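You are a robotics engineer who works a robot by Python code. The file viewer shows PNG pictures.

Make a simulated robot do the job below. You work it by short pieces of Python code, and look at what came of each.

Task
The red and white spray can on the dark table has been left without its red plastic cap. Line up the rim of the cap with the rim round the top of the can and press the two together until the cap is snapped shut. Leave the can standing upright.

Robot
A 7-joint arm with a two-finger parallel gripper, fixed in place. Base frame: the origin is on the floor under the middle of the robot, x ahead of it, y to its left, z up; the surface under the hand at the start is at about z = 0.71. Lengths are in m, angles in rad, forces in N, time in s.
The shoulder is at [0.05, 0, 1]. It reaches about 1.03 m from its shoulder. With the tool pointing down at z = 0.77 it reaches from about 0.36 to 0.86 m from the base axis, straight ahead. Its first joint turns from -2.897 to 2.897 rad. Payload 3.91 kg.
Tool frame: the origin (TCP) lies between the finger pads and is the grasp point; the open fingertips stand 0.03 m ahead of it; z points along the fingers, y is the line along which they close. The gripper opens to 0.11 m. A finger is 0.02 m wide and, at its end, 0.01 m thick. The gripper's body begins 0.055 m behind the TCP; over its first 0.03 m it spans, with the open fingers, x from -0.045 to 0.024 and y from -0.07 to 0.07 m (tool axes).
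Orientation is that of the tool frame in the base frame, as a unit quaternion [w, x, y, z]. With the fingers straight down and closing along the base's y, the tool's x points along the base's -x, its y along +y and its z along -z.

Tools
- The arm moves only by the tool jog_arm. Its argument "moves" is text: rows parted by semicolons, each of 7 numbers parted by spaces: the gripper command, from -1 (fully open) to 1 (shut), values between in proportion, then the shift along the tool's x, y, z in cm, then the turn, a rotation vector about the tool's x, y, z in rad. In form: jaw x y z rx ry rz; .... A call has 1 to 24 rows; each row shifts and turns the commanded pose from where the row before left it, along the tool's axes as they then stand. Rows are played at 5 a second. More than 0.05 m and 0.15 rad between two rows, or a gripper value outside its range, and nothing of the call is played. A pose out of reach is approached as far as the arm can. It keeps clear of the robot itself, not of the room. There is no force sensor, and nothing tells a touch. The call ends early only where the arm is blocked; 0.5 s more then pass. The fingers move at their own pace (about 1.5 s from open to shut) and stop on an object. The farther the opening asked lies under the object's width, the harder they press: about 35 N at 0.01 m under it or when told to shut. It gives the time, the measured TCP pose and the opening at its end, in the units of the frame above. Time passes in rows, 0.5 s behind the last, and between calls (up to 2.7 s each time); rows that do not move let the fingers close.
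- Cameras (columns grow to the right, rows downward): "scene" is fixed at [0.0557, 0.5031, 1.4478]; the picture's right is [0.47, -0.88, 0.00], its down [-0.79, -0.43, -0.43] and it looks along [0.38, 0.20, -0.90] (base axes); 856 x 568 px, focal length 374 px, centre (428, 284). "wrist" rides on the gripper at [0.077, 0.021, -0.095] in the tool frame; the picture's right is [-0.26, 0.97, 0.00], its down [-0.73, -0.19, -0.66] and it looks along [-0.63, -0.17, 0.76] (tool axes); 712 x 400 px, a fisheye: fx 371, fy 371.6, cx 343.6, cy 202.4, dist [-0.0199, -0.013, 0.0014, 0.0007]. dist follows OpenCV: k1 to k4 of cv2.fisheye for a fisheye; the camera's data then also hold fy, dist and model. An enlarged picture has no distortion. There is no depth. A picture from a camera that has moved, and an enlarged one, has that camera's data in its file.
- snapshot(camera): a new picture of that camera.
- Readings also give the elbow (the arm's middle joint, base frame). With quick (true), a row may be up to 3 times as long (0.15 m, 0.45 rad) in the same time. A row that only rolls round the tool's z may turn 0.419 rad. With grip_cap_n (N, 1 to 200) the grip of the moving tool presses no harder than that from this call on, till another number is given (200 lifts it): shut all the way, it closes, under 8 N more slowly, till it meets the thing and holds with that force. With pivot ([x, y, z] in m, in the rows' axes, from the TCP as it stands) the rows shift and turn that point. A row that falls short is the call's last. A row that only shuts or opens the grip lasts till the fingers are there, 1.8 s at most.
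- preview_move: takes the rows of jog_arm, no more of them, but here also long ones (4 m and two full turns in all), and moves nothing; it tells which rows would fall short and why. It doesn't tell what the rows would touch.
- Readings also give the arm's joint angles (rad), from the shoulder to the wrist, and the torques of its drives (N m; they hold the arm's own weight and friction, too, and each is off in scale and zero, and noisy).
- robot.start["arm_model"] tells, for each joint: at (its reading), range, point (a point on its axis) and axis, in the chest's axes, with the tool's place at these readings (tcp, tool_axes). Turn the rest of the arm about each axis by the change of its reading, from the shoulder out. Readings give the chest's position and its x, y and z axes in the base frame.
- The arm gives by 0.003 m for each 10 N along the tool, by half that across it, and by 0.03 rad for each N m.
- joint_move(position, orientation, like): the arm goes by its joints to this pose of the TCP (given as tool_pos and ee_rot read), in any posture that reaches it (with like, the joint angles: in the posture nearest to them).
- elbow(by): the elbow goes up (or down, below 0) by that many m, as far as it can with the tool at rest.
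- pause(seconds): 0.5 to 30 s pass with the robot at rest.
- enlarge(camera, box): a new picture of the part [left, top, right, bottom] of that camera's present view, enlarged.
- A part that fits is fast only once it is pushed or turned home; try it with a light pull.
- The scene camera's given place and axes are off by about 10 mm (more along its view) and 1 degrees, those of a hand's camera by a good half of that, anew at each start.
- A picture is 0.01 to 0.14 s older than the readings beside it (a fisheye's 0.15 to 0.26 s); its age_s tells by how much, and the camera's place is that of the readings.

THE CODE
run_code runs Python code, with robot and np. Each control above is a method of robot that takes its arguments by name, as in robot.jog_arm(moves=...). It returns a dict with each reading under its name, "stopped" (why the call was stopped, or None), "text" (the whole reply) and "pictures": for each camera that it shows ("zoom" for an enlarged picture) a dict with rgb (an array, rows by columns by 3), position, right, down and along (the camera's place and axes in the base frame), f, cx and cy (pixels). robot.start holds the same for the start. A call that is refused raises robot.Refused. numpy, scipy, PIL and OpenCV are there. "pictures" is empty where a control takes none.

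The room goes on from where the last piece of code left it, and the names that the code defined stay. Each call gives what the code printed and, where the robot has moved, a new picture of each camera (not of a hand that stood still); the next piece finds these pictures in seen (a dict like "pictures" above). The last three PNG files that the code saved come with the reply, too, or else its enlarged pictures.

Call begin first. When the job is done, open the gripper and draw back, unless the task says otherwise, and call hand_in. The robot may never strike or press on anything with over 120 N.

Request:
begin()

```text
The code runs in /workdir/runs/start0.
t: 0.0
tool_pos: [0.4067, 0.4622, 1.1075]
ee_rot: [0.0, 0.001, 1.0, 0.0]
width: 0.1099
joint angles: [-0.915, 0.365, 0.002, 1.466, 0.0, 1.311, 0.916]
joint torques: [-0.76, -21.7, 0.08, -10.97, 0.2, 0.03, 0.04]
elbow: [0.1654, 0.1479, 1.38]
chest position: [-0.0003, 0.0005, 1.0005]
chest axes: [[1.0, 0.0, 0.0], [0.0, 1.0, -0.0001], [0.0, 0.0001, 1.0]]
at 0 s; pictures: scene, wrist
```

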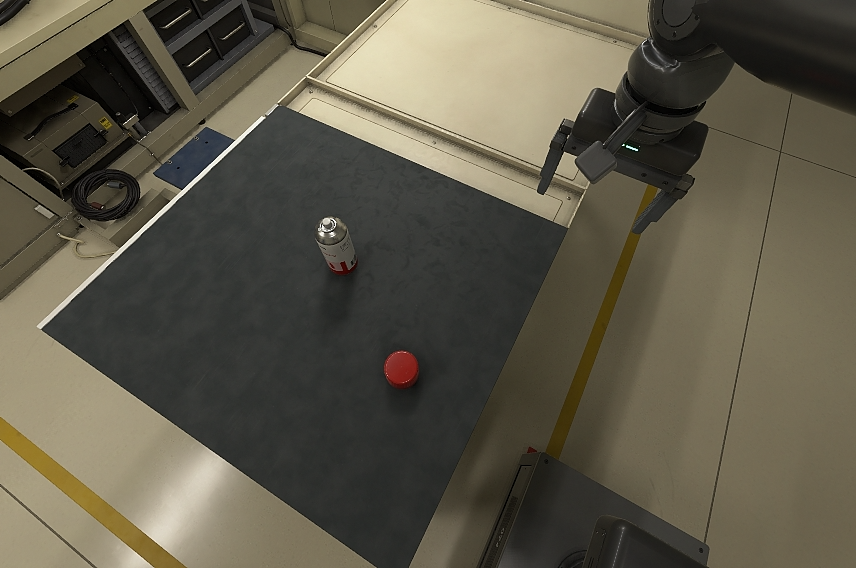

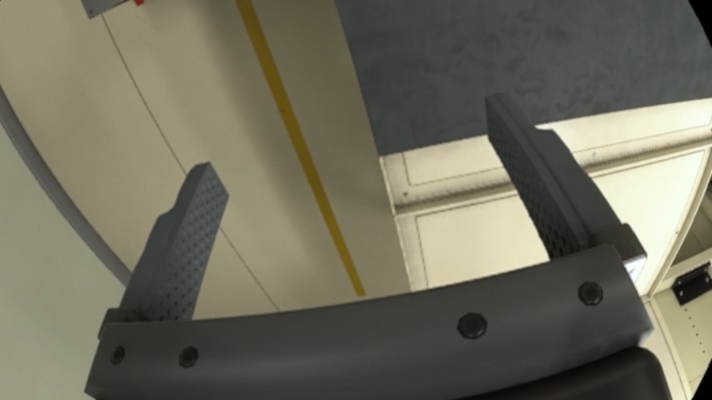

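```python
print({k:v for k,v in robot.start.items() if k not in('pictures',)})
for k,p in robot.start['pictures'].items():
    print(k,{a:b for a,b in p.items() if a!='rgb'})
z1=robot.enlarge(camera='scene',box=[290,200,390,290])
z2=robot.enlarge(camera='scene',box=[360,330,445,410])
print(z1['text']); print({a:b for a,b in z1['pictures']['zoom'].items() if a!='rgb'}, z1['pictures']['zoom']['rgb'].shape)
```

```text
{'stopped': None, 'text': 't: 0.0\ntool_pos: [0.4067, 0.4622, 1.1075]\nee_rot: [0.0, 0.001, 1.0, 0.0]\nwidth: 0.1099\njoint angles: [-0.915, 0.365, 0.002, 1.466, 0.0, 1.311, 0.916]\njoint torques: [-0.76, -21.7, 0.08, -10.97, 0.2, 0.03, 0.04]\nelbow: [0.1654, 0.1479, 1.38]\nchest position: [-0.0003, 0.0005, 1.0005]\nchest axes: [[1.0, 0.0, 0.0], [0.0, 1.0, -0.0001], [0.0, 0.0001, 1.0]]', 't': 0.0, 'tool_pos': [0.4067, 0.4622, 1.1075], 'ee_rot': [0.0, 0.001, 1.0, 0.0], 'width': 0.1099, 'joint angles': [-0.915, 0.365, 0.002, 1.466, 0.0, 1.311, 0.916], 'joint torques': [-0.76, -21.7, 0.08, -10.97, 0.2, 0.03, 0.04], 'elbow': [0.1654, 0.1479, 1.38], 'chest position': [-0.0003, 0.0005, 1.0005], 'chest axes': [[1.0, 0.0, 0.0], [0.0, 1.0, -0.0001], [0.0, 0.0001, 1.0]], 'arm_model': {'at': [-0.9142, 0.36565, 0.0014, 1.4659, -0.00052, 1.31004, 0.9156], 'range': [[-2.86234, 2.86234], [-1.46608, 2.05949], [-2.56563, 2.56563], [0.03491, 2.56563], [-2.86234, 2.86234], [-2.00713, 2.00713], [-3.00197, 3.00197]], 'point': [[0.05, -0.0001, -0.1798], [0.05, -0.0001, 0.0002], [0.0774, 0.0356, 0.1179], [0.1641, 0.1481, 0.3783], [0.2457, 0.2543, 0.3836], [0.4059, 0.4627, 0.3135], [0.4059, 0.4627, 0.2435]], 'axis': [[0.0, 0.0001, -1.0], [-0.792, 0.6105, 0.0], [0.2182, 0.2831, 0.9339], [-0.7928, 0.6095, 0.0005], [0.5888, 0.7661, -0.2577], [-0.7929, 0.6094, 0.0], [0.0001, 0.0001, -1.0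]], 'slides': [False, False, False, False, False, False, False], 'tcp': [0.4059, 0.4627, 0.1085], 'tool_axes': [[-1.0, 0.0, -0.0001], [0.0, 1.0, 0.0001], [0.0001, 0.0001, -1.0]]}}
scene {'position': array([0.0557, 0.5031, 1.4478]), 'right': array([ 0.4734, -0.8808,  0.    ]), 'down': array([-0.7945, -0.427 , -0.4318]), 'along': array([ 0.3803,  0.2044, -0.902 ]), 'f': 374.4, 'cx': 428.0, 'cy': 284.0, 'age_s': 0.044}
wrist {'position': array([0.3293, 0.4847, 1.2042]), 'right': array([ 0.2571,  0.9664, -0.0016]), 'down': array([ 0.7304, -0.1934,  0.6551]), 'along': array([ 0.6329, -0.1696, -0.7555]), 'f': 371.0, 'cx': 343.6, 'cy': 202.4, 'fy': 371.6, 'dist': array([-0.0199, -0.013 ,  0.0014,  0.0007]), 'model': 'fisheye', 'age_s': 0.21}
6.31 times; it has an f, cx and cy of its own
{'position': array([0.0557, 0.5031, 1.4478]), 'right': array([ 0.4734, -0.8808,  0.    ]), 'down': array([-0.7945, -0.427 , -0.4318]), 'along': array([ 0.3803,  0.2044, -0.902 ]), 'f': 2363.0, 'cx': 983.4, 'cy': 530.1, 'age_s': 0.044} (568, 856, 3)
at 0 s; pictures: 002_zoom.png, 003_zoom.png
```

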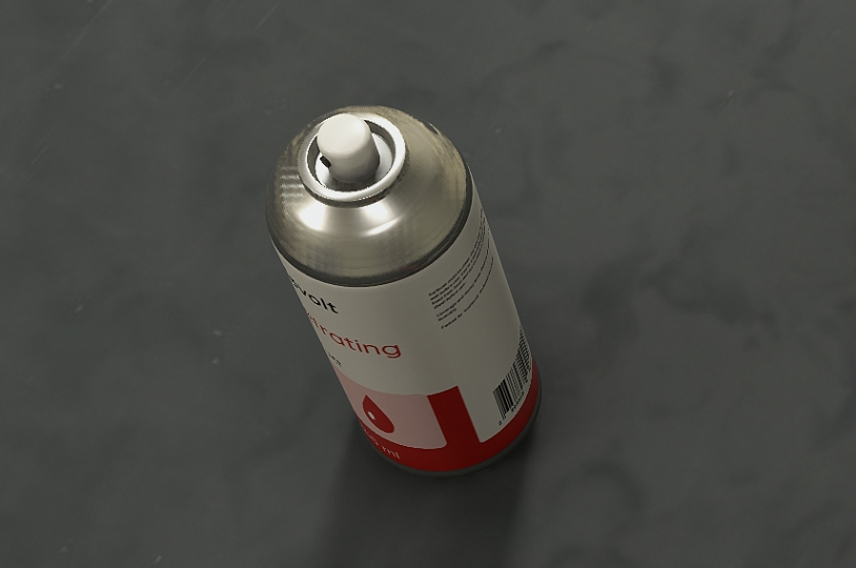

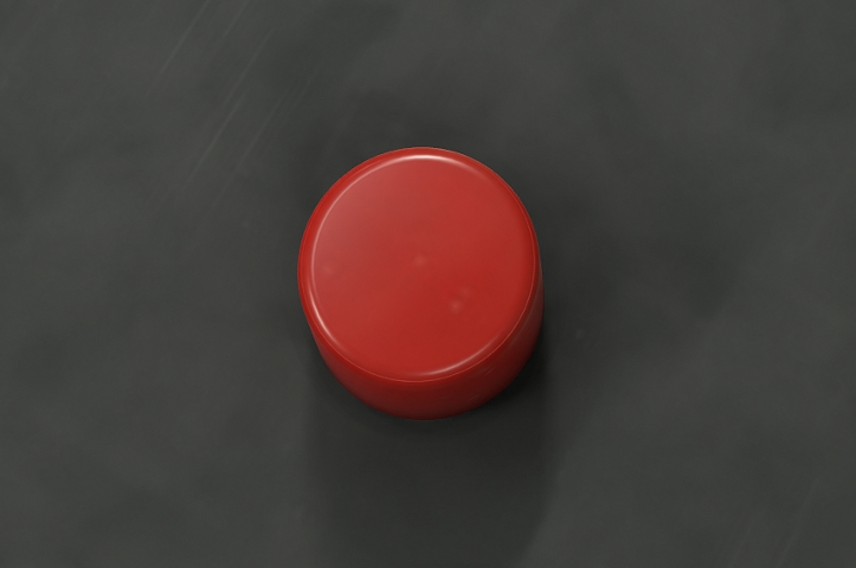

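```python
import cv2
from scipy.spatial.transform import Rotation as Rot
from PIL import Image
np.set_printoptions(precision=4,suppress=True)
def q2R(q): return Rot.from_quat([q[1],q[2],q[3],q[0]]).as_matrix()
def R2q(R):
    q=Rot.from_matrix(R).as_quat(); return [float(q[3]),float(q[0]),float(q[1]),float(q[2])]
def ray(p,u,v):
    if p.get('model')=='fisheye':
        K=np.array([[p['f'],0,p['cx']],[0,p['fy'],p['cy']],[0,0,1]])
        x,y=cv2.fisheye.undistortPoints(np.array([[[u,v]]],float),K,np.array(p['dist']))[0,0]
    else:
        x=(u-p['cx'])/p['f'];y=(v-p['cy'])/p['f']
    d=np.array(p['along'])+x*np.array(p['right'])+y*np.array(p['down'])
    return d/np.linalg.norm(d)
def onz(p,u,v,z):
    d=ray(p,u,v);o=np.array(p['position']);return o+d*(z-o[2])/d[2]
pz1=z1['pictures']['zoom'];pz2=z2['pictures']['zoom']
print('can bottom',onz(pz1,450,395,0.71))
for z in (0.82,0.84,0.86,0.88,0.9): print(z,'rim',onz(pz1,369,197,z),'noz',onz(pz1,344,135,z))
for z in (0.75,0.76,0.77): print('cap',onz(pz2,420,264,z),np.linalg.norm(onz(pz2,298,264,z)-onz(pz2,541,264,z)))
cur=robot.start
def pose(r=None):
    r=r or cur
    return np.array(r['tool_pos']),q2R(r['ee_rot'])
def Rtool(az,tilt,flip=False):
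    # fingers point outward along azimuth az, tilt from straight down; camera on the near (lower) side unless flip
    h=np.array([np.cos(az),np.sin(az),0]);z=np.sin(tilt)*h+np.cos(tilt)*np.array([0,0,-1.])
    y=np.array([-np.sin(az),np.cos(az),0])
    if flip:y=-y
    return np.c_[np.cross(y,z),y,z]
def rows_to(p1,R1,jaw,p0=None,R0=None,step=0.03,astep=0.1,n=None):
    if p0 is None:p0,R0=pose()
    rv=Rot.from_matrix(R0.T@R1).as_rotvec()
    if n is None:n=max(1,int(np.ceil(max(np.linalg.norm(p1-p0)/step,np.linalg.norm(rv)/astep))))
    rows=[];R=R0.copy()
    for i in range(n):
        d=R.T@(p1-p0)/n*100
        rows.append([jaw,*d,*(rv/n)])
        R=R@Rot.from_rotvec(rv/n).as_matrix()
    return rows
def fmt(rows): return '; '.join(' '.join('%.5f'%x for x in r) for r in rows)
for tilt in (0,20,30,40,50):
    R=Rtool(np.radians(72),np.radians(tilt))
    r=robot.preview_move(moves=fmt(rows_to(np.array([0.316,0.859,0.92]),R,-1,n=6)))
    print(tilt,r['text'])
```

```text
can bottom [0.3239 0.8627 0.71  ]
0.82 rim [0.3313 0.8715 0.82  ] noz [0.347  0.8921 0.82  ]
0.84 rim [0.3225 0.8598 0.84  ] noz [0.3377 0.8797 0.84  ]
0.86 rim [0.3137 0.848  0.86  ] noz [0.3285 0.8673 0.86  ]
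0.88 rim [0.3049 0.8363 0.88  ] noz [0.3192 0.8549 0.88  ]
0.9 rim [0.2962 0.8246 0.9   ] noz [0.3099 0.8425 0.9   ]
cap [0.1747 0.6235 0.75  ] 0.06391654258965665
cap [0.173  0.6218 0.76  ] 0.06300057035420735
cap [0.1713 0.62   0.77  ] 0.06208459811875792
0 would fall short: row 5, 6 (row 5: the arm is stretched; short by 0.047 m and 0.14 rad; no clear posture reaches the last pose from here)
20 would fall short: row 6 (row 6: the arm is stretched; short by 0.021 m and 0.052 rad; no clear posture reaches the last pose from here; it does with the tool turned by [0.506, -0.157, 0.0] rad about the base axes)
30 every row is in reach
40 every row is in reach
50 every row is in reach
at 0 s; pictures: scene, wrist
```

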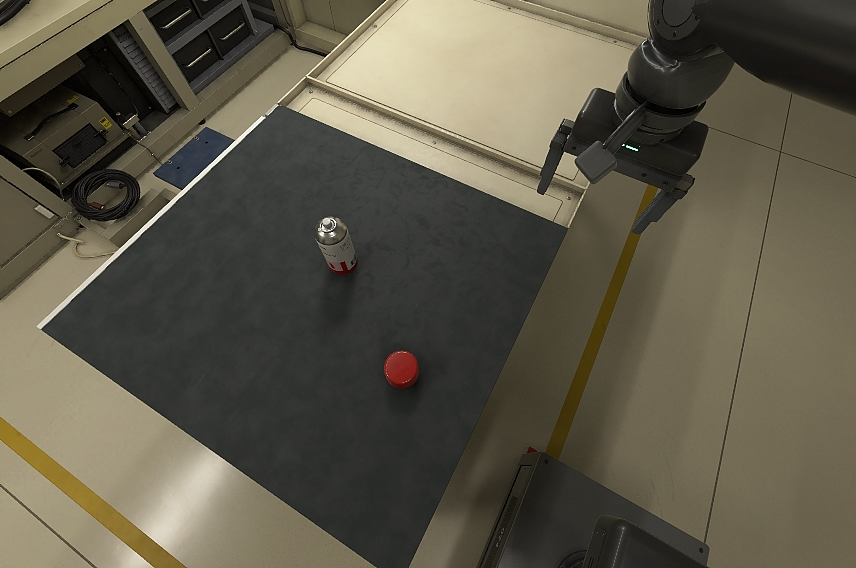

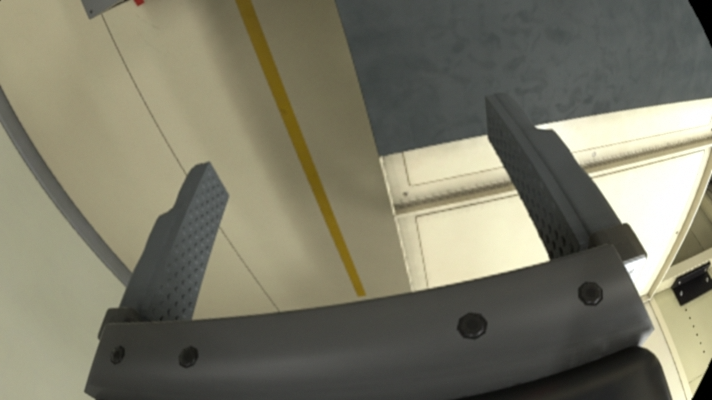

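```python
views=[]
def jog(rows,**k):
    global cur
    for i in range(0,len(rows),24):
        cur=robot.jog_arm(moves=fmt(rows[i:i+24]),**k)
        if cur['stopped']: print('STOPPED',cur['stopped']);break
    return cur
def goto(p1,R1,jaw,step=0.03,astep=0.1,**k):
    p1=np.array(p1,float)
    jog(rows_to(p1,R1,jaw,step=step,astep=astep)+[[jaw,0,0,0,0,0,0]],**k)
    p,R=pose()
    print('at',p,'err mm',(p-p1)*1000,'rot err',Rot.from_matrix(R@R1.T).as_rotvec(),'w',cur['width'],'t',cur['t'])
    return cur
def D(a): return np.radians(a)
goto([0.19,0.60,0.95],Rtool(D(72),D(15)),-1)
print(cur['text'])
```

```text
at [0.19   0.6007 0.949 ] err mm [ 0.   0.7 -1. ] rot err [-0.0031  0.0017  0.0006] w 0.1099 t 3.5
t: 3.5
tool_pos: [0.19, 0.6007, 0.949]
ee_rot: [0.104, -0.583, 0.802, 0.076]
width: 0.1099
joint angles: [-1.122, 0.475, 0.295, 1.761, -0.26, 0.681, 0.295]
joint torques: [-0.14, -22.79, 1.89, -9.94, 0.17, -0.21, 0.02]
elbow: [0.1395, 0.2071, 1.3575]
joints allow a turn about the tool's z of: [3.316, -3.84]
chest position: [-0.0003, 0.0005, 1.0005]
chest axes: [[1.0, 0.0, 0.0], [0.0, 1.0, -0.0001], [0.0, 0.0001, 1.0]]
at 4 s; pictures: scene, wrist
```

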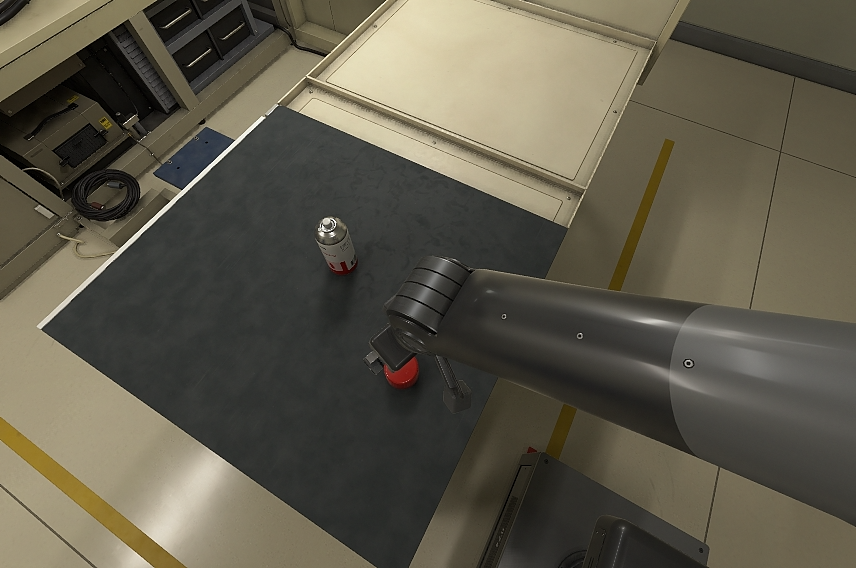

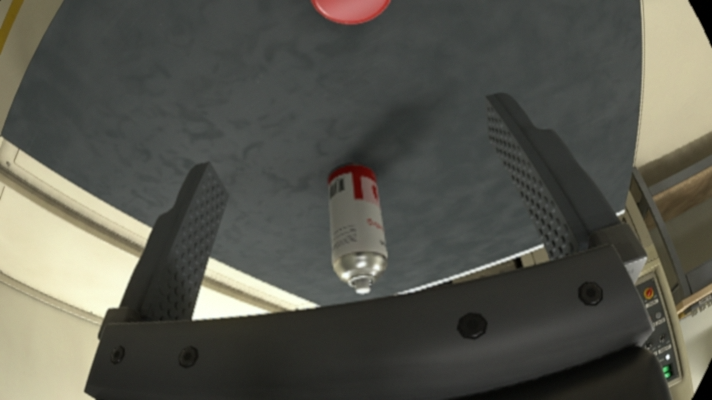

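```python
def proj(p,X):
    X=np.atleast_2d(X)-np.array(p['position'])
    c=np.c_[X@np.array(p['right']),X@np.array(p['down']),X@np.array(p['along'])]
    if p.get('model')=='fisheye':
        r=np.hypot(c[:,0],c[:,1]);th=np.arctan2(r,c[:,2]);k=p['dist']
        td=th*(1+k[0]*th**2+k[1]*th**4+k[2]*th**6+k[3]*th**8)
        return np.c_[p['cx']+p['f']*td*c[:,0]/r,p['cy']+p['fy']*td*c[:,1]/r]
    return np.c_[p['cx']+p['f']*c[:,0]/c[:,2],p['cy']+p['f']*c[:,1]/c[:,2]]
V={}
def zoom(name,cam,box):
    r=robot.enlarge(camera=cam,box=[int(round(b)) for b in box])
    p=dict(r['pictures']['zoom']);p['tool']=pose();p['cam']=cam;V[name]=p
    print(name,p['rgb'].shape,'f',p['f'],p['cx'],p['cy'],p['position'],p['along'])
    return p
def zoomat(name,cam,X,half):
    p=robot.snapshot(camera=cam)['pictures'][cam]
    u,v=proj(p,X)[0];H,W=p['rgb'].shape[:2]
    hw=half*W/H
    u=np.clip(u,hw,W-hw);v=np.clip(v,half,H-half)
    return zoom(name,cam,[u-hw,v-half,u+hw,v+half])
V['s_can']=dict(pz1,cam='scene');V['s_cap']=dict(pz2,cam='scene')
can0=np.array([0.323,0.861,0.79]);cap0=np.array([0.173,0.622,0.74])
zoomat('a_can','wrist',can0,80)
goto([0.20,0.62,0.87],Rtool(D(72),D(0)),-1)
zoomat('b_cap','wrist',cap0,80)
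```

```text
a_can (712, 712, 3) f 848.6 319.8 289.7 [0.1385 0.5129 1.0215] [ 0.41    0.714  -0.5674]
at [0.1994 0.6207 0.8707] err mm [-0.6  0.7  0.7] rot err [ 0.0024 -0.0032  0.0004] w 0.1099 t 4.5
b_cap (712, 712, 3) f 761.4 254.3 658.6 [0.1557 0.5547 0.9656] [ 0.3589  0.5533 -0.7517]
at 5 s; pictures: scene, wrist, 013_zoom.png, 016_zoom.png
```

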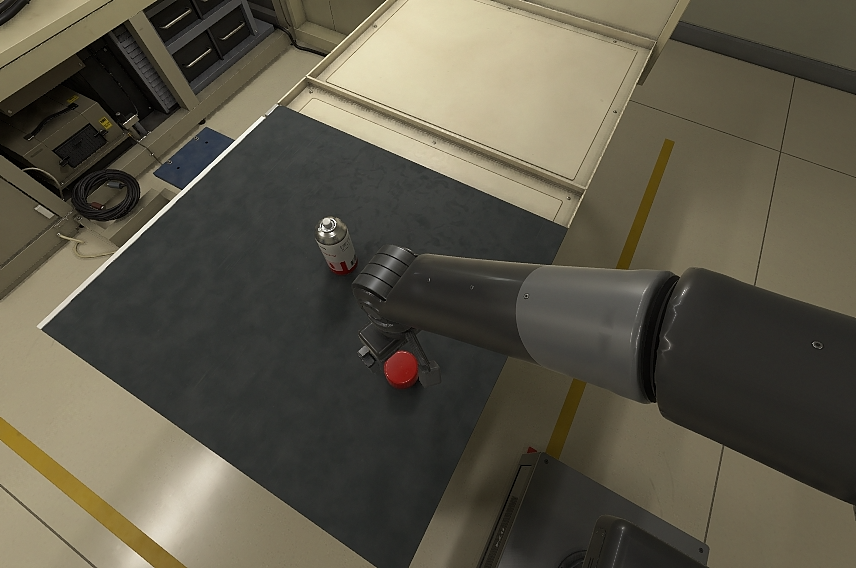

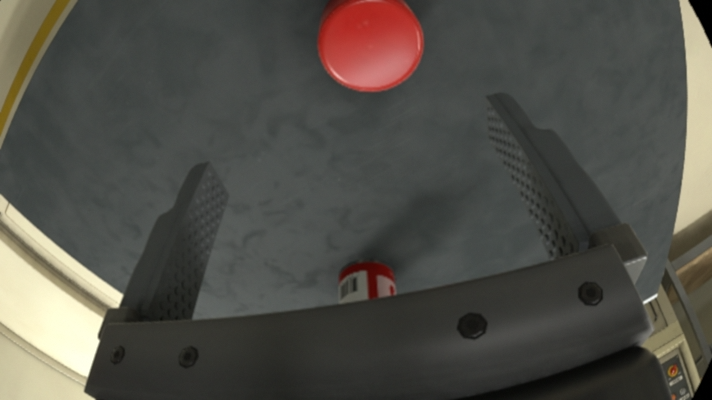

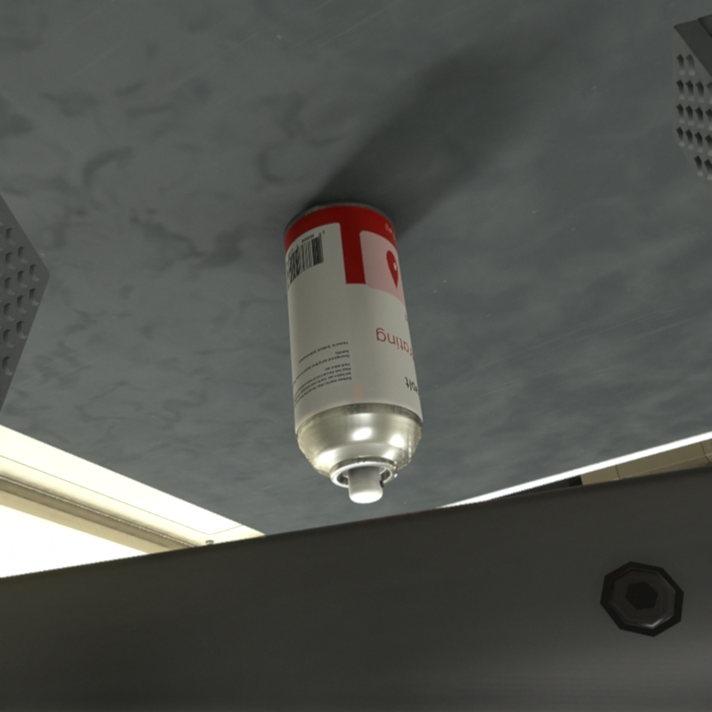

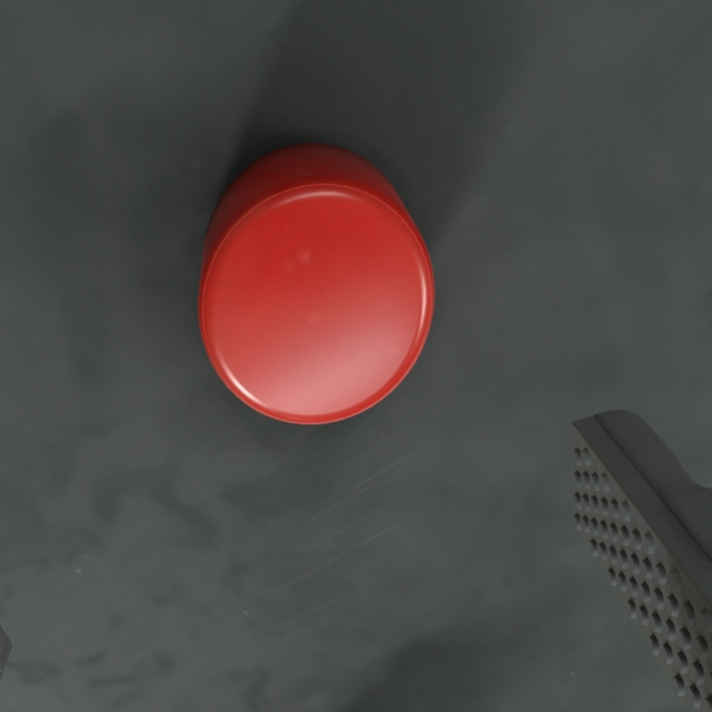

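```python
p0,R0=pose(robot.start);w=robot.start['pictures']['wrist']
cam_t=R0.T@(w['position']-p0);cam_R=R0.T@np.c_[w['right'],w['down'],w['along']]
print(cam_t,cam_R)
def viewpose(X,R,dist,ax=0.0,ay=-0.15):
    d=cam_R@np.array([ax,ay,1.]);d/=np.linalg.norm(d)
    return np.array(X)-R@(cam_t+dist*d)
cands=[('c',72,0,0.24,0,-0.1),('d',130,10,0.24,0,-0.2),('e',20,10,0.24,0,-0.2),('f',72,-25,0.24,0,-0.1),('g',85,25,0.22,0,-0.4)]
for n,az,ti,di,ax,ay in cands:
    R=Rtool(D(az),D(ti));p=viewpose(cap0,R,di,ax,ay)
    print(n,p,robot.preview_move(moves=fmt(rows_to(p,R,-1,n=6)))['text'])
```

```text
[ 0.0774  0.0223 -0.0967] [[-0.2552 -0.7308 -0.6332]
 [ 0.9669 -0.1919 -0.1683]
 [ 0.0016 -0.6551  0.7555]]
c [0.143  0.5725 0.8394] every row is in reach
d [0.2027 0.5738 0.8438] every row is in reach
e [0.1175 0.6106 0.8438] every row is in reach
f [0.1576 0.6175 0.8539] every row is in reach
g [0.1732 0.5819 0.844 ] every row is in reach
at 5 s; pictures: scene, wrist
```

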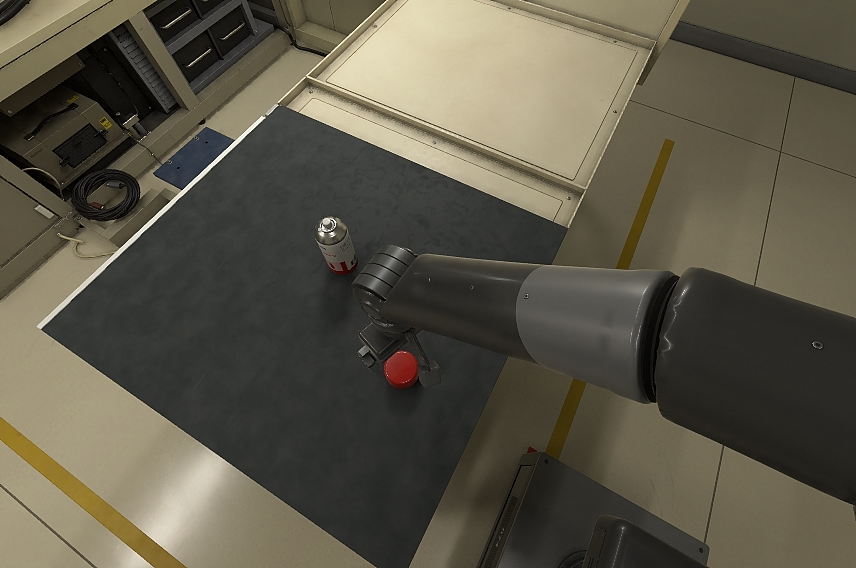

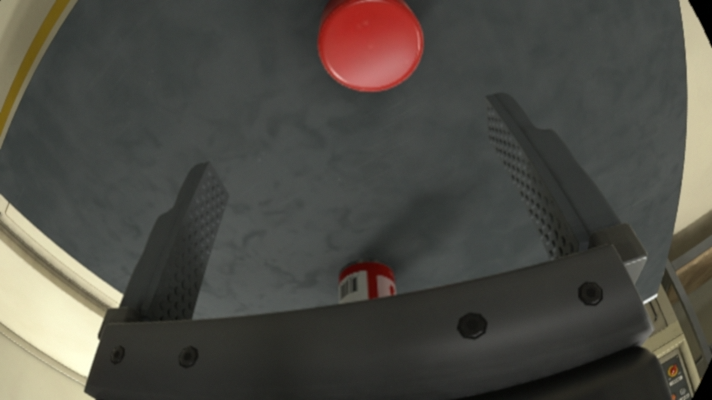

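```python
log=[]
for n,az,ti,di,ax,ay in cands:
    R=Rtool(D(az),D(ti));p=viewpose(cap0,R,di,ax,ay)
    goto(p,R,-1); cur=robot.pause(seconds=0.6)
    v=zoomat(n+'_cap','wrist',cap0,85); v['cmd']=(p,R); v['joints']=cur['joint angles']
    pp,RR=pose()
    print('  cam in tool',RR.T@(v['position']-pp),' vs cmd',R.T@(v['position']-p))
ims=[cv2.resize(V[n+'_cap']['rgb'],(356,356)) for n in 'bcdefg']
Image.fromarray(np.vstack([np.hstack(ims[:3]),np.hstack(ims[3:])])).save('m.png')
```

```text
at [0.1421 0.5716 0.8392] err mm [-0.8759 -0.936  -0.1569] rot err [0.0004 0.0028 0.0004] w 0.1099 t 5.7
c_cap (712, 712, 3) f 782.8 353.4 450.4 [0.1    0.507  0.9352] [ 0.3547  0.5515 -0.7549]
  cam in tool [ 0.0746  0.0203 -0.0958]  vs cmd [ 0.0756  0.0206 -0.0958]
at [0.2041 0.5752 0.8447] err mm [1.3787 1.4326 0.9291] rot err [-0.0022 -0.0056 -0.0001] w 0.1099 t 9.1
d_cap (712, 712, 3) f 758.9 339.9 532.3 [0.2469 0.4911 0.9244] [-0.3517  0.6881 -0.6347]
  cam in tool [ 0.0773  0.0209 -0.094 ]  vs cmd [ 0.0763  0.0193 -0.0953]
at [0.1173 0.609  0.843 ] err mm [-0.2109 -1.5677 -0.7709] rot err [0.0023 0.0061 0.0044] w 0.1099 t 14.3
e_cap (712, 712, 3) f 763.2 346.7 527.9 [0.0236 0.5962 0.9249] [ 0.7632  0.106  -0.6376]
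  cam in tool [ 0.0769  0.021  -0.0959]  vs cmd [ 0.0777  0.0186 -0.0961]
at [0.1578 0.6187 0.8549] err mm [0.2178 1.2105 1.0498] rot err [ 0.0018 -0.0009  0.003 ] w 0.1099 t 17.8
f_cap (712, 712, 3) f 786.6 346.7 448.7 [0.1294 0.5956 0.973 ] [ 0.2404  0.1925 -0.9513]
  cam in tool [ 0.0773  0.0203 -0.0945]  vs cmd [ 0.0771  0.02   -0.0955]
at [0.1727 0.5815 0.8453] err mm [-0.4518 -0.436   1.267 ] rot err [-0.001   0.0008 -0.001 ] w 0.1099 t 20.7
g_cap (712, 712, 3) f 720.2 348.0 625.5 [0.1433 0.4749 0.8971] [ 0.2479  0.8737 -0.4185]
  cam in tool [ 0.0769  0.0195 -0.0931]  vs cmd [ 0.0766  0.0204 -0.0943]
at 21 s; pictures: scene, wrist, m.png
```

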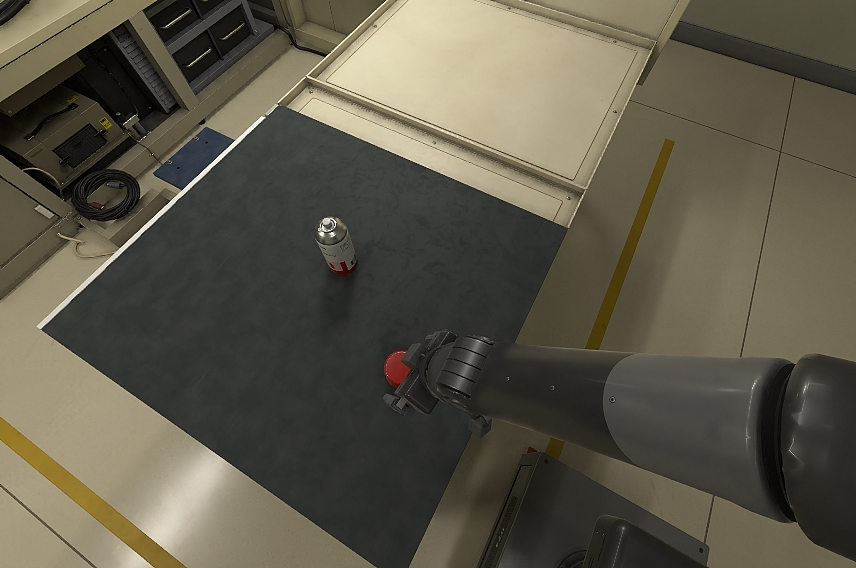

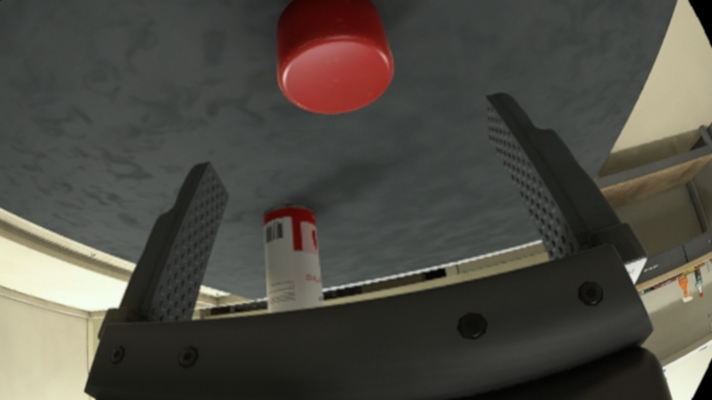

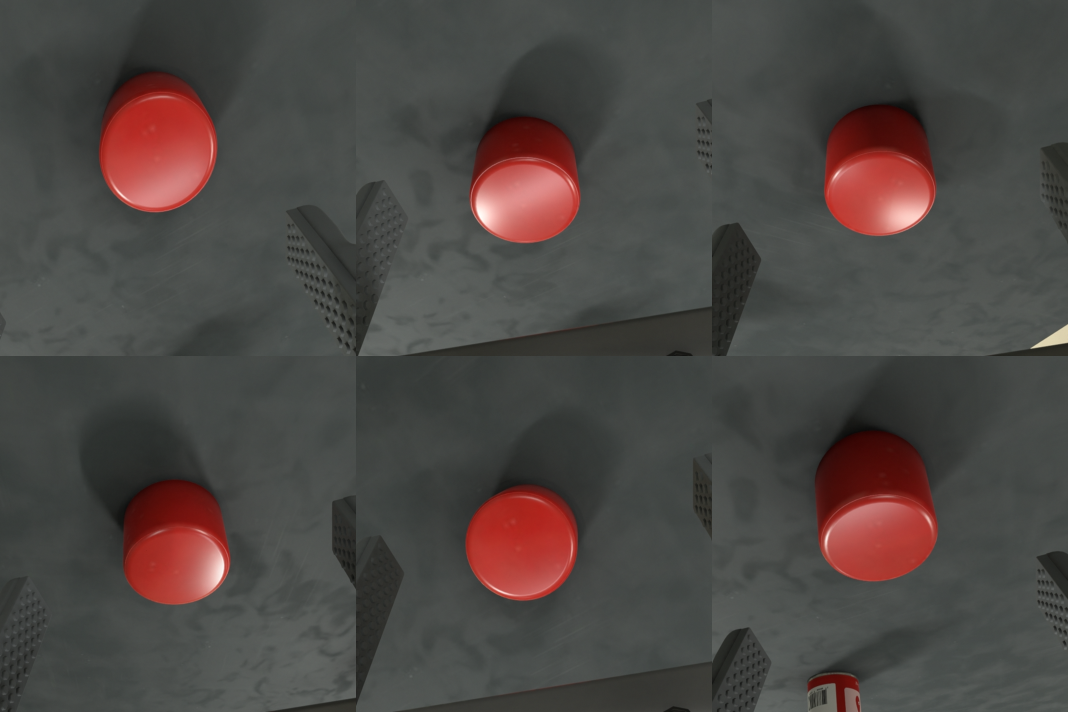

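```python
from scipy.optimize import least_squares
from skimage import measure as _m
```

```text
Traceback (most recent call last):
  File "code7", line 3, in <module>
    from skimage import measure as _m
ModuleNotFoundError: No module named 'skimage'
at 21 s; pictures: none, as the robot has not moved
```

```python
from scipy.optimize import least_squares
def redmask(rgb,up=3):
    im=cv2.resize(rgb.astype(np.float32),None,fx=up,fy=up,interpolation=cv2.INTER_CUBIC)
    im=cv2.GaussianBlur(im,(0,0),1.0)
    s=(im[...,0]-(im[...,1]+im[...,2])/2)/(im[...,0]+12)
    return (s>0.27).astype(np.uint8)
def capcontour(p,seed=None,up=3):
    m=redmask(p['rgb'],up)
    cs,_=cv2.findContours(m,cv2.RETR_EXTERNAL,cv2.CHAIN_APPROX_NONE)
    c=max(cs,key=cv2.contourArea)[:,0,:].astype(float)
    return (c+0.5)/up-0.5
TH=np.linspace(0,2*np.pi,48,endpoint=False);NN=np.c_[np.cos(TH),np.sin(TH)]
A=np.linspace(0,2*np.pi,240,endpoint=False)
def circ(c,r,z): return np.c_[c[0]+r*np.cos(A),c[1]+r*np.sin(A),np.full(len(A),z)]
def capmodel(x,y,z0,h,rb,rt,fl):
    P=[circ((x,y),rb,z0)]
    for a in np.linspace(0,np.pi/2,7): P.append(circ((x,y),rt-fl+fl*np.cos(a),z0+h-fl+fl*np.sin(a)))
    return np.vstack(P)
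def corr(p,e,extra=None):
    Rc=np.c_[p['right'],p['down'],p['along']]
    q=dict(p);pos=np.array(p['position'])+Rc@e[:3];R2=Rc@Rot.from_rotvec(e[3:6]).as_matrix()
    if extra is not None:
        pos=pos+extra[:3];R2=Rot.from_rotvec(extra[3:6]).as_matrix()@R2
    q['position']=pos;q['right'],q['down'],q['along']=R2.T
    return q
names=[n+'_cap' for n in 'bcdefg']
sup={n:(capcontour(V[n])@NN.T).max(0) for n in names+['s_cap']}
def res(x,pr=False):
    M=capmodel(*x[:7]);e=x[7:13];out=[]
    for i,n in enumerate(names):
        ex=x[13+6*i:19+6*i]
        r=(proj(corr(V[n],e,ex),M)@NN.T).max(0)-sup[n]
        if pr:print(n,r.std(),r.mean(),ex*1000)
        out+=[r/1.0,ex[:3]/0.0005,ex[3:]/0.002]
    out+=[e[:3]/0.005,e[3:]/0.01]
    return np.concatenate(out)
x0=np.r_[0.173,0.622,0.71,0.05,0.032,0.032,0.003,np.zeros(6+36)]
s=least_squares(res,x0,x_scale=0.001);res(s.x,True)
sd=np.sqrt(np.diag(np.linalg.inv(s.jac.T@s.jac)))
print(s.x[:13]*1000);print(sd[:13]*1000)
```

```text
b_cap 0.43245127897542934 0.3690416056210489 [-0.4777 -0.0146  2.4852  1.4395 -0.1127  0.4437]
c_cap 0.31234777156071314 0.02151289220161075 [ 0.102  -0.3661 -0.0097 -1.403  -0.1165 -0.6114]
d_cap 0.4741626879932935 -0.11317848645536722 [-0.0112  0.5122 -0.5069  0.8316 -0.5816 -0.4966]
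e_cap 0.24982373820544382 -0.177804549791204 [ 0.5652  0.1446 -0.8994  0.8159  0.2788  0.1055]
f_cap 0.3225160934561181 -0.10297060349713882 [ 0.3253 -0.2328 -0.5672  0.6698 -0.5249 -0.2767]
g_cap 0.33694010326776996 -0.033265950516372024 [-0.5044 -0.0434 -0.5017 -1.6513  0.615   1.0756]
[180.3058 621.278  714.0524  43.6766  31.5472  30.8118   3.5572  -0.8519
   3.7628  11.088   13.9192  -0.182    4.8764]
[0.5141 0.4707 1.23   0.6576 0.2235 0.2086 1.0288 0.8661 1.127  1.4014
 4.1772 4.1023 4.0483]
at 21 s; pictures: none, as the robot has not moved
```

```python
names=[n+'_cap' for n in 'cdefg']
x0=np.r_[0.18,0.622,0.71,0.045,0.032,0.032,0.003,np.zeros(6+30)]
s=least_squares(res,x0,x_scale=0.001);res(s.x,True)
sd=np.sqrt(np.diag(np.linalg.inv(s.jac.T@s.jac)))
print(s.x[:13]*1000);print(sd[:13]*1000)
E=s.x[7:13].copy();CAP=s.x[:7].copy()
def draw(p,pts,col=(0,255,0),im=None,r=0):
    im=p['rgb'].copy() if im is None else im
    for u,v in proj(p,pts):
        if abs(u)<1e4 and abs(v)<1e4: cv2.circle(im,(int(round(u)),int(round(v))),r,col,-1)
    return im
pp,RR=pose()
tips=np.array([[sx*0.01,sy*yy,0.03] for sx in(-1,1) for sy in(-1,1) for yy in (0.055,0.065)])
ims=[]
for nm,b in (('fl',[140,130,280,270]),('fr',[440,60,580,200])):
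    p=zoom(nm,'wrist',b)
    im=draw(p,pp+tips@RR.T,(255,0,0),r=2);im=draw(corr(p,E),pp+tips@RR.T,(0,255,0),im,r=2);ims.append(im)
Image.fromarray(np.hstack(ims)).save('m.png')
```

```text
c_cap 0.2779495907465388 0.06601945984401936 [-0.1655 -0.5534  0.0854 -1.8824  0.4763 -0.391 ]
d_cap 0.4056274976923506 -0.0246766661064292 [ 0.1838  0.3173  0.0102  1.1452 -0.5283 -0.697 ]
e_cap 0.24301935308630013 -0.09328962673481878 [ 0.2245  0.1519 -0.5045  1.1298  0.4883  0.2765]
f_cap 0.22612855710037771 -0.024241523535279492 [ 0.093   0.098  -0.0874  0.7402 -0.3414  0.0407]
g_cap 0.3267634612975644 0.06605841232261095 [-0.3358 -0.0138  0.4964  0.605  -0.0199  0.7549]
[180.5193 621.4166 711.6979  45.9467  32.505   32.0371   5.4787  -0.9457
   1.2819   4.9341   2.1265  -0.4036   4.8609]
[0.5475 0.4857 1.9177 0.9154 0.5303 0.5083 1.1035 1.0451 1.3522 2.8285
 5.5517 4.7414 4.4733]
fl (712, 712, 3) f 1568.6 983.8 367.8 [0.1433 0.4749 0.8971] [ 0.2479  0.8737 -0.4185]
fr (712, 712, 3) f 1318.2 -351.2 679.8 [0.1433 0.4749 0.8971] [ 0.2479  0.8737 -0.4185]
at 21 s; pictures: m.png
```

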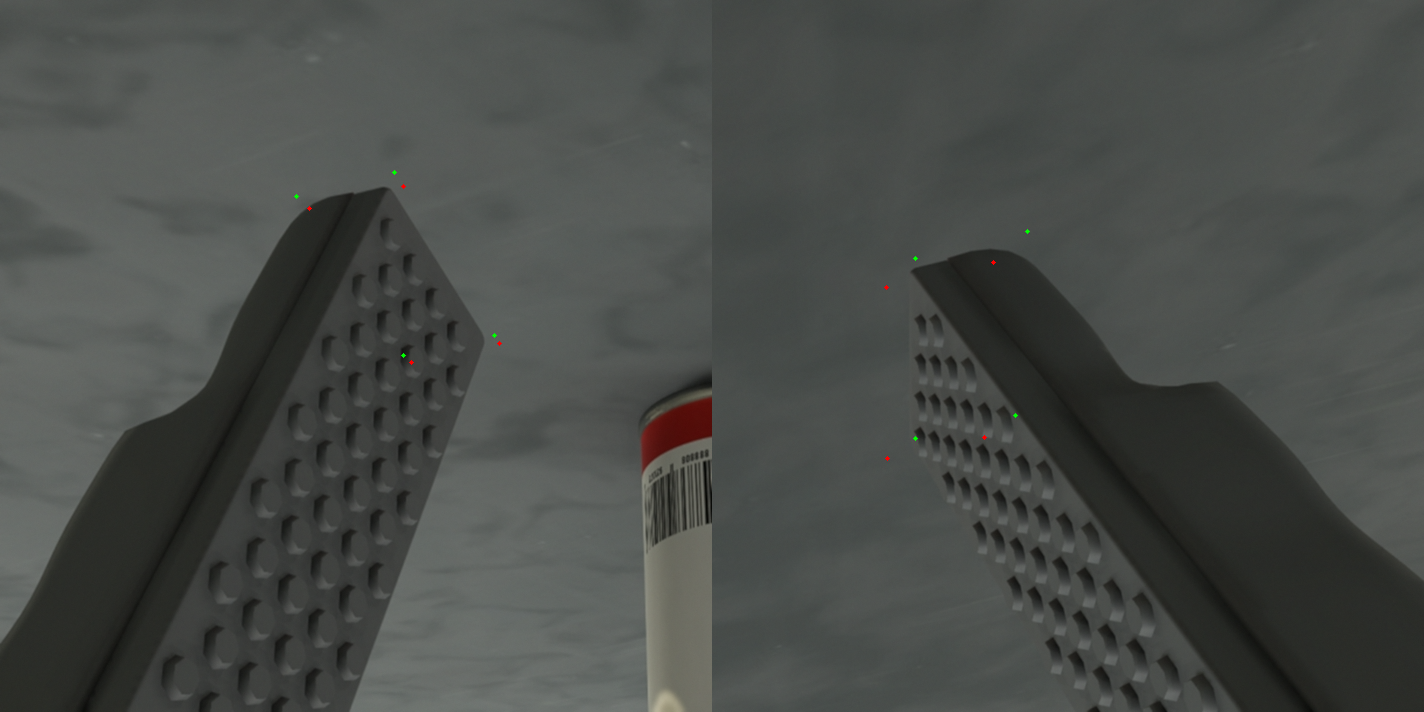

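```python
top0=np.array([0.329,0.861,0.84])
cands2=[('h',75,35,0.27,0,-0.12),('i',115,40,0.26,0,-0.12),('j',45,35,0.26,0,-0.12),('k',80,15,0.30,0,-0.15)]
for n,az,ti,di,ax,ay in cands2:
    R=Rtool(D(az),D(ti));p=viewpose(top0,R,di,ax,ay)
    print(n,p,np.linalg.norm((p-top0)[:2]),robot.preview_move(moves=fmt(rows_to(p,R,-1,n=6)))['text'])
for ti in (30,35,40,45):
  for az in (72,90,100,110):
    R=Rtool(D(az),D(ti))
    print(ti,az,[robot.preview_move(moves=fmt(rows_to(np.array([0.329,0.861,z]),R,-1,n=6)))['text'][:70] for z in (0.86,0.94)])
```

```text
h [0.2795 0.7406 0.9045] 0.13020446069338248 every row is in reach
i [0.368  0.7415 0.8901] 0.12571571985009283 every row is in reach
j [0.2335 0.7869 0.9008] 0.12090891570272508 every row is in reach
k [0.2901 0.7503 0.9711] 0.11732926190962416 every row is in reach
30 72 ['every row is in reach', 'every row is in reach']
30 90 ['every row is in reach', 'every row is in reach']
30 100 ['every row is in reach', 'every row is in reach']
30 110 ['would fall short: row 6 (row 6: the arm is stretched; short by 0.004 m', 'would fall short: row 6 (row 6: the arm is stretched; short by 0.01 m ']
35 72 ['every row is in reach', 'every row is in reach']
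35 90 ['every row is in reach', 'every row is in reach']
35 100 ['every row is in reach', 'every row is in reach']
35 110 ['every row is in reach', 'every row is in reach']
40 72 ['every row is in reach', 'every row is in reach']
40 90 ['every row is in reach', 'every row is in reach']
40 100 ['every row is in reach', 'every row is in reach']
40 110 ['every row is in reach', 'every row is in reach']
45 72 ['every row is in reach', 'every row is in reach']
45 90 ['every row is in reach', 'every row is in reach']
45 100 ['every row is in reach', 'every row is in reach']
45 110 ['every row is in reach', 'every row is in reach']
at 21 s; pictures: scene, wrist
```

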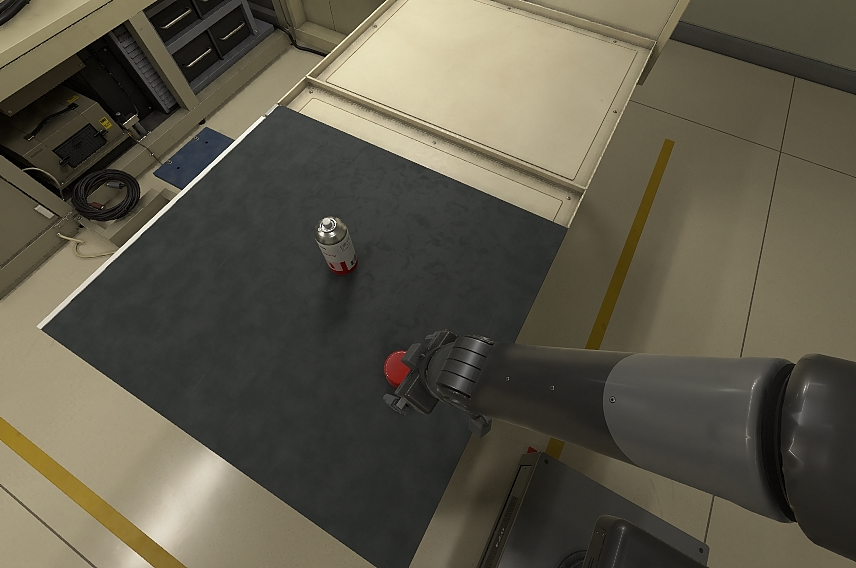

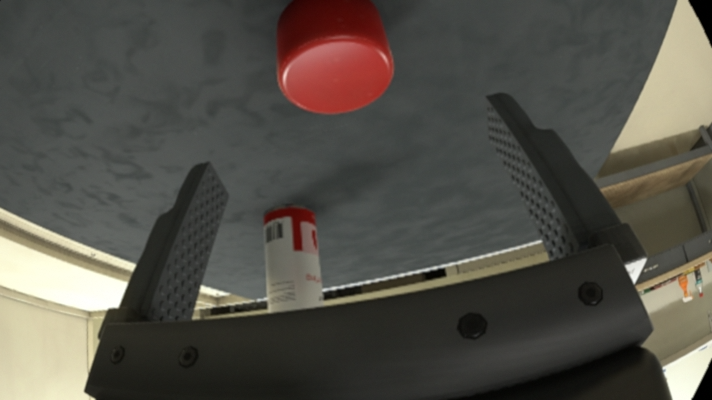

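```python
for n,az,ti,di,ax,ay in [cands2[i] for i in (2,0,3,1)]:
    R=Rtool(D(az),D(ti));p=viewpose(top0,R,di,ax,ay)
    goto(p,R,-1); cur=robot.pause(seconds=0.6)
    v=zoomat(n+'_can','wrist',top0+[0,0,0.005],38); v['cmd']=(p,R); v['joints']=cur['joint angles']
    v=zoomat(n+'_canall','wrist',top0+[0,0,-0.045],85)
ims=[V[n+'_can']['rgb'][::-1,::-1] for n in 'jhki']
Image.fromarray(np.vstack([np.hstack(ims[:2]),np.hstack(ims[2:])])).save('m.png')
```

```text
at [0.2317 0.7864 0.8999] err mm [-1.7578 -0.5011 -0.9111] rot err [-0.0019 -0.004   0.0035] w 0.1099 t 23.5
j_can (712, 712, 3) f 1908.5 351.2 531.9 [0.134  0.7189 0.9319] [ 0.7909  0.5567 -0.2544]
j_canall (712, 712, 3) f 740.9 380.5 579.8 [0.134  0.7189 0.9319] [ 0.7909  0.5567 -0.2544]
at [0.2807 0.7405 0.9035] err mm [ 1.1637 -0.0569 -0.9881] rot err [-0.0013 -0.0042 -0.0028] w 0.1099 t 25.9
h_can (712, 712, 3) f 1906.3 318.4 547.9 [0.2295 0.6326 0.9368] [ 0.4169  0.872  -0.2567]
h_canall (712, 712, 3) f 740.2 364.3 580.6 [0.2295 0.6326 0.9368] [ 0.4169  0.872  -0.2567]
at [0.2906 0.7514 0.9712] err mm [0.4674 1.1045 0.1094] rot err [0.0003 0.002  0.0077] w 0.1099 t 27.9
k_can (712, 712, 3) f 1892.7 345.7 625.6 [0.255  0.6581 1.0414] [ 0.3003  0.7685 -0.565 ]
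k_canall (712, 712, 3) f 743.3 361.5 574.1 [0.255  0.6581 1.0414] [ 0.3003  0.7685 -0.565 ]
at [0.3677 0.741  0.8901] err mm [-0.2998 -0.4866 -0.025 ] rot err [ 0.0016 -0.0039 -0.0041] w 0.1099 t 30.5
i_can (712, 712, 3) f 1906.3 329.5 553.0 [0.3999 0.6236 0.9125] [-0.2537  0.9527 -0.1671]
i_canall (712, 712, 3) f 734.8 375.1 594.5 [0.3999 0.6236 0.9125] [-0.2537  0.9527 -0.1671]
at 31 s; pictures: scene, wrist, m.png
```

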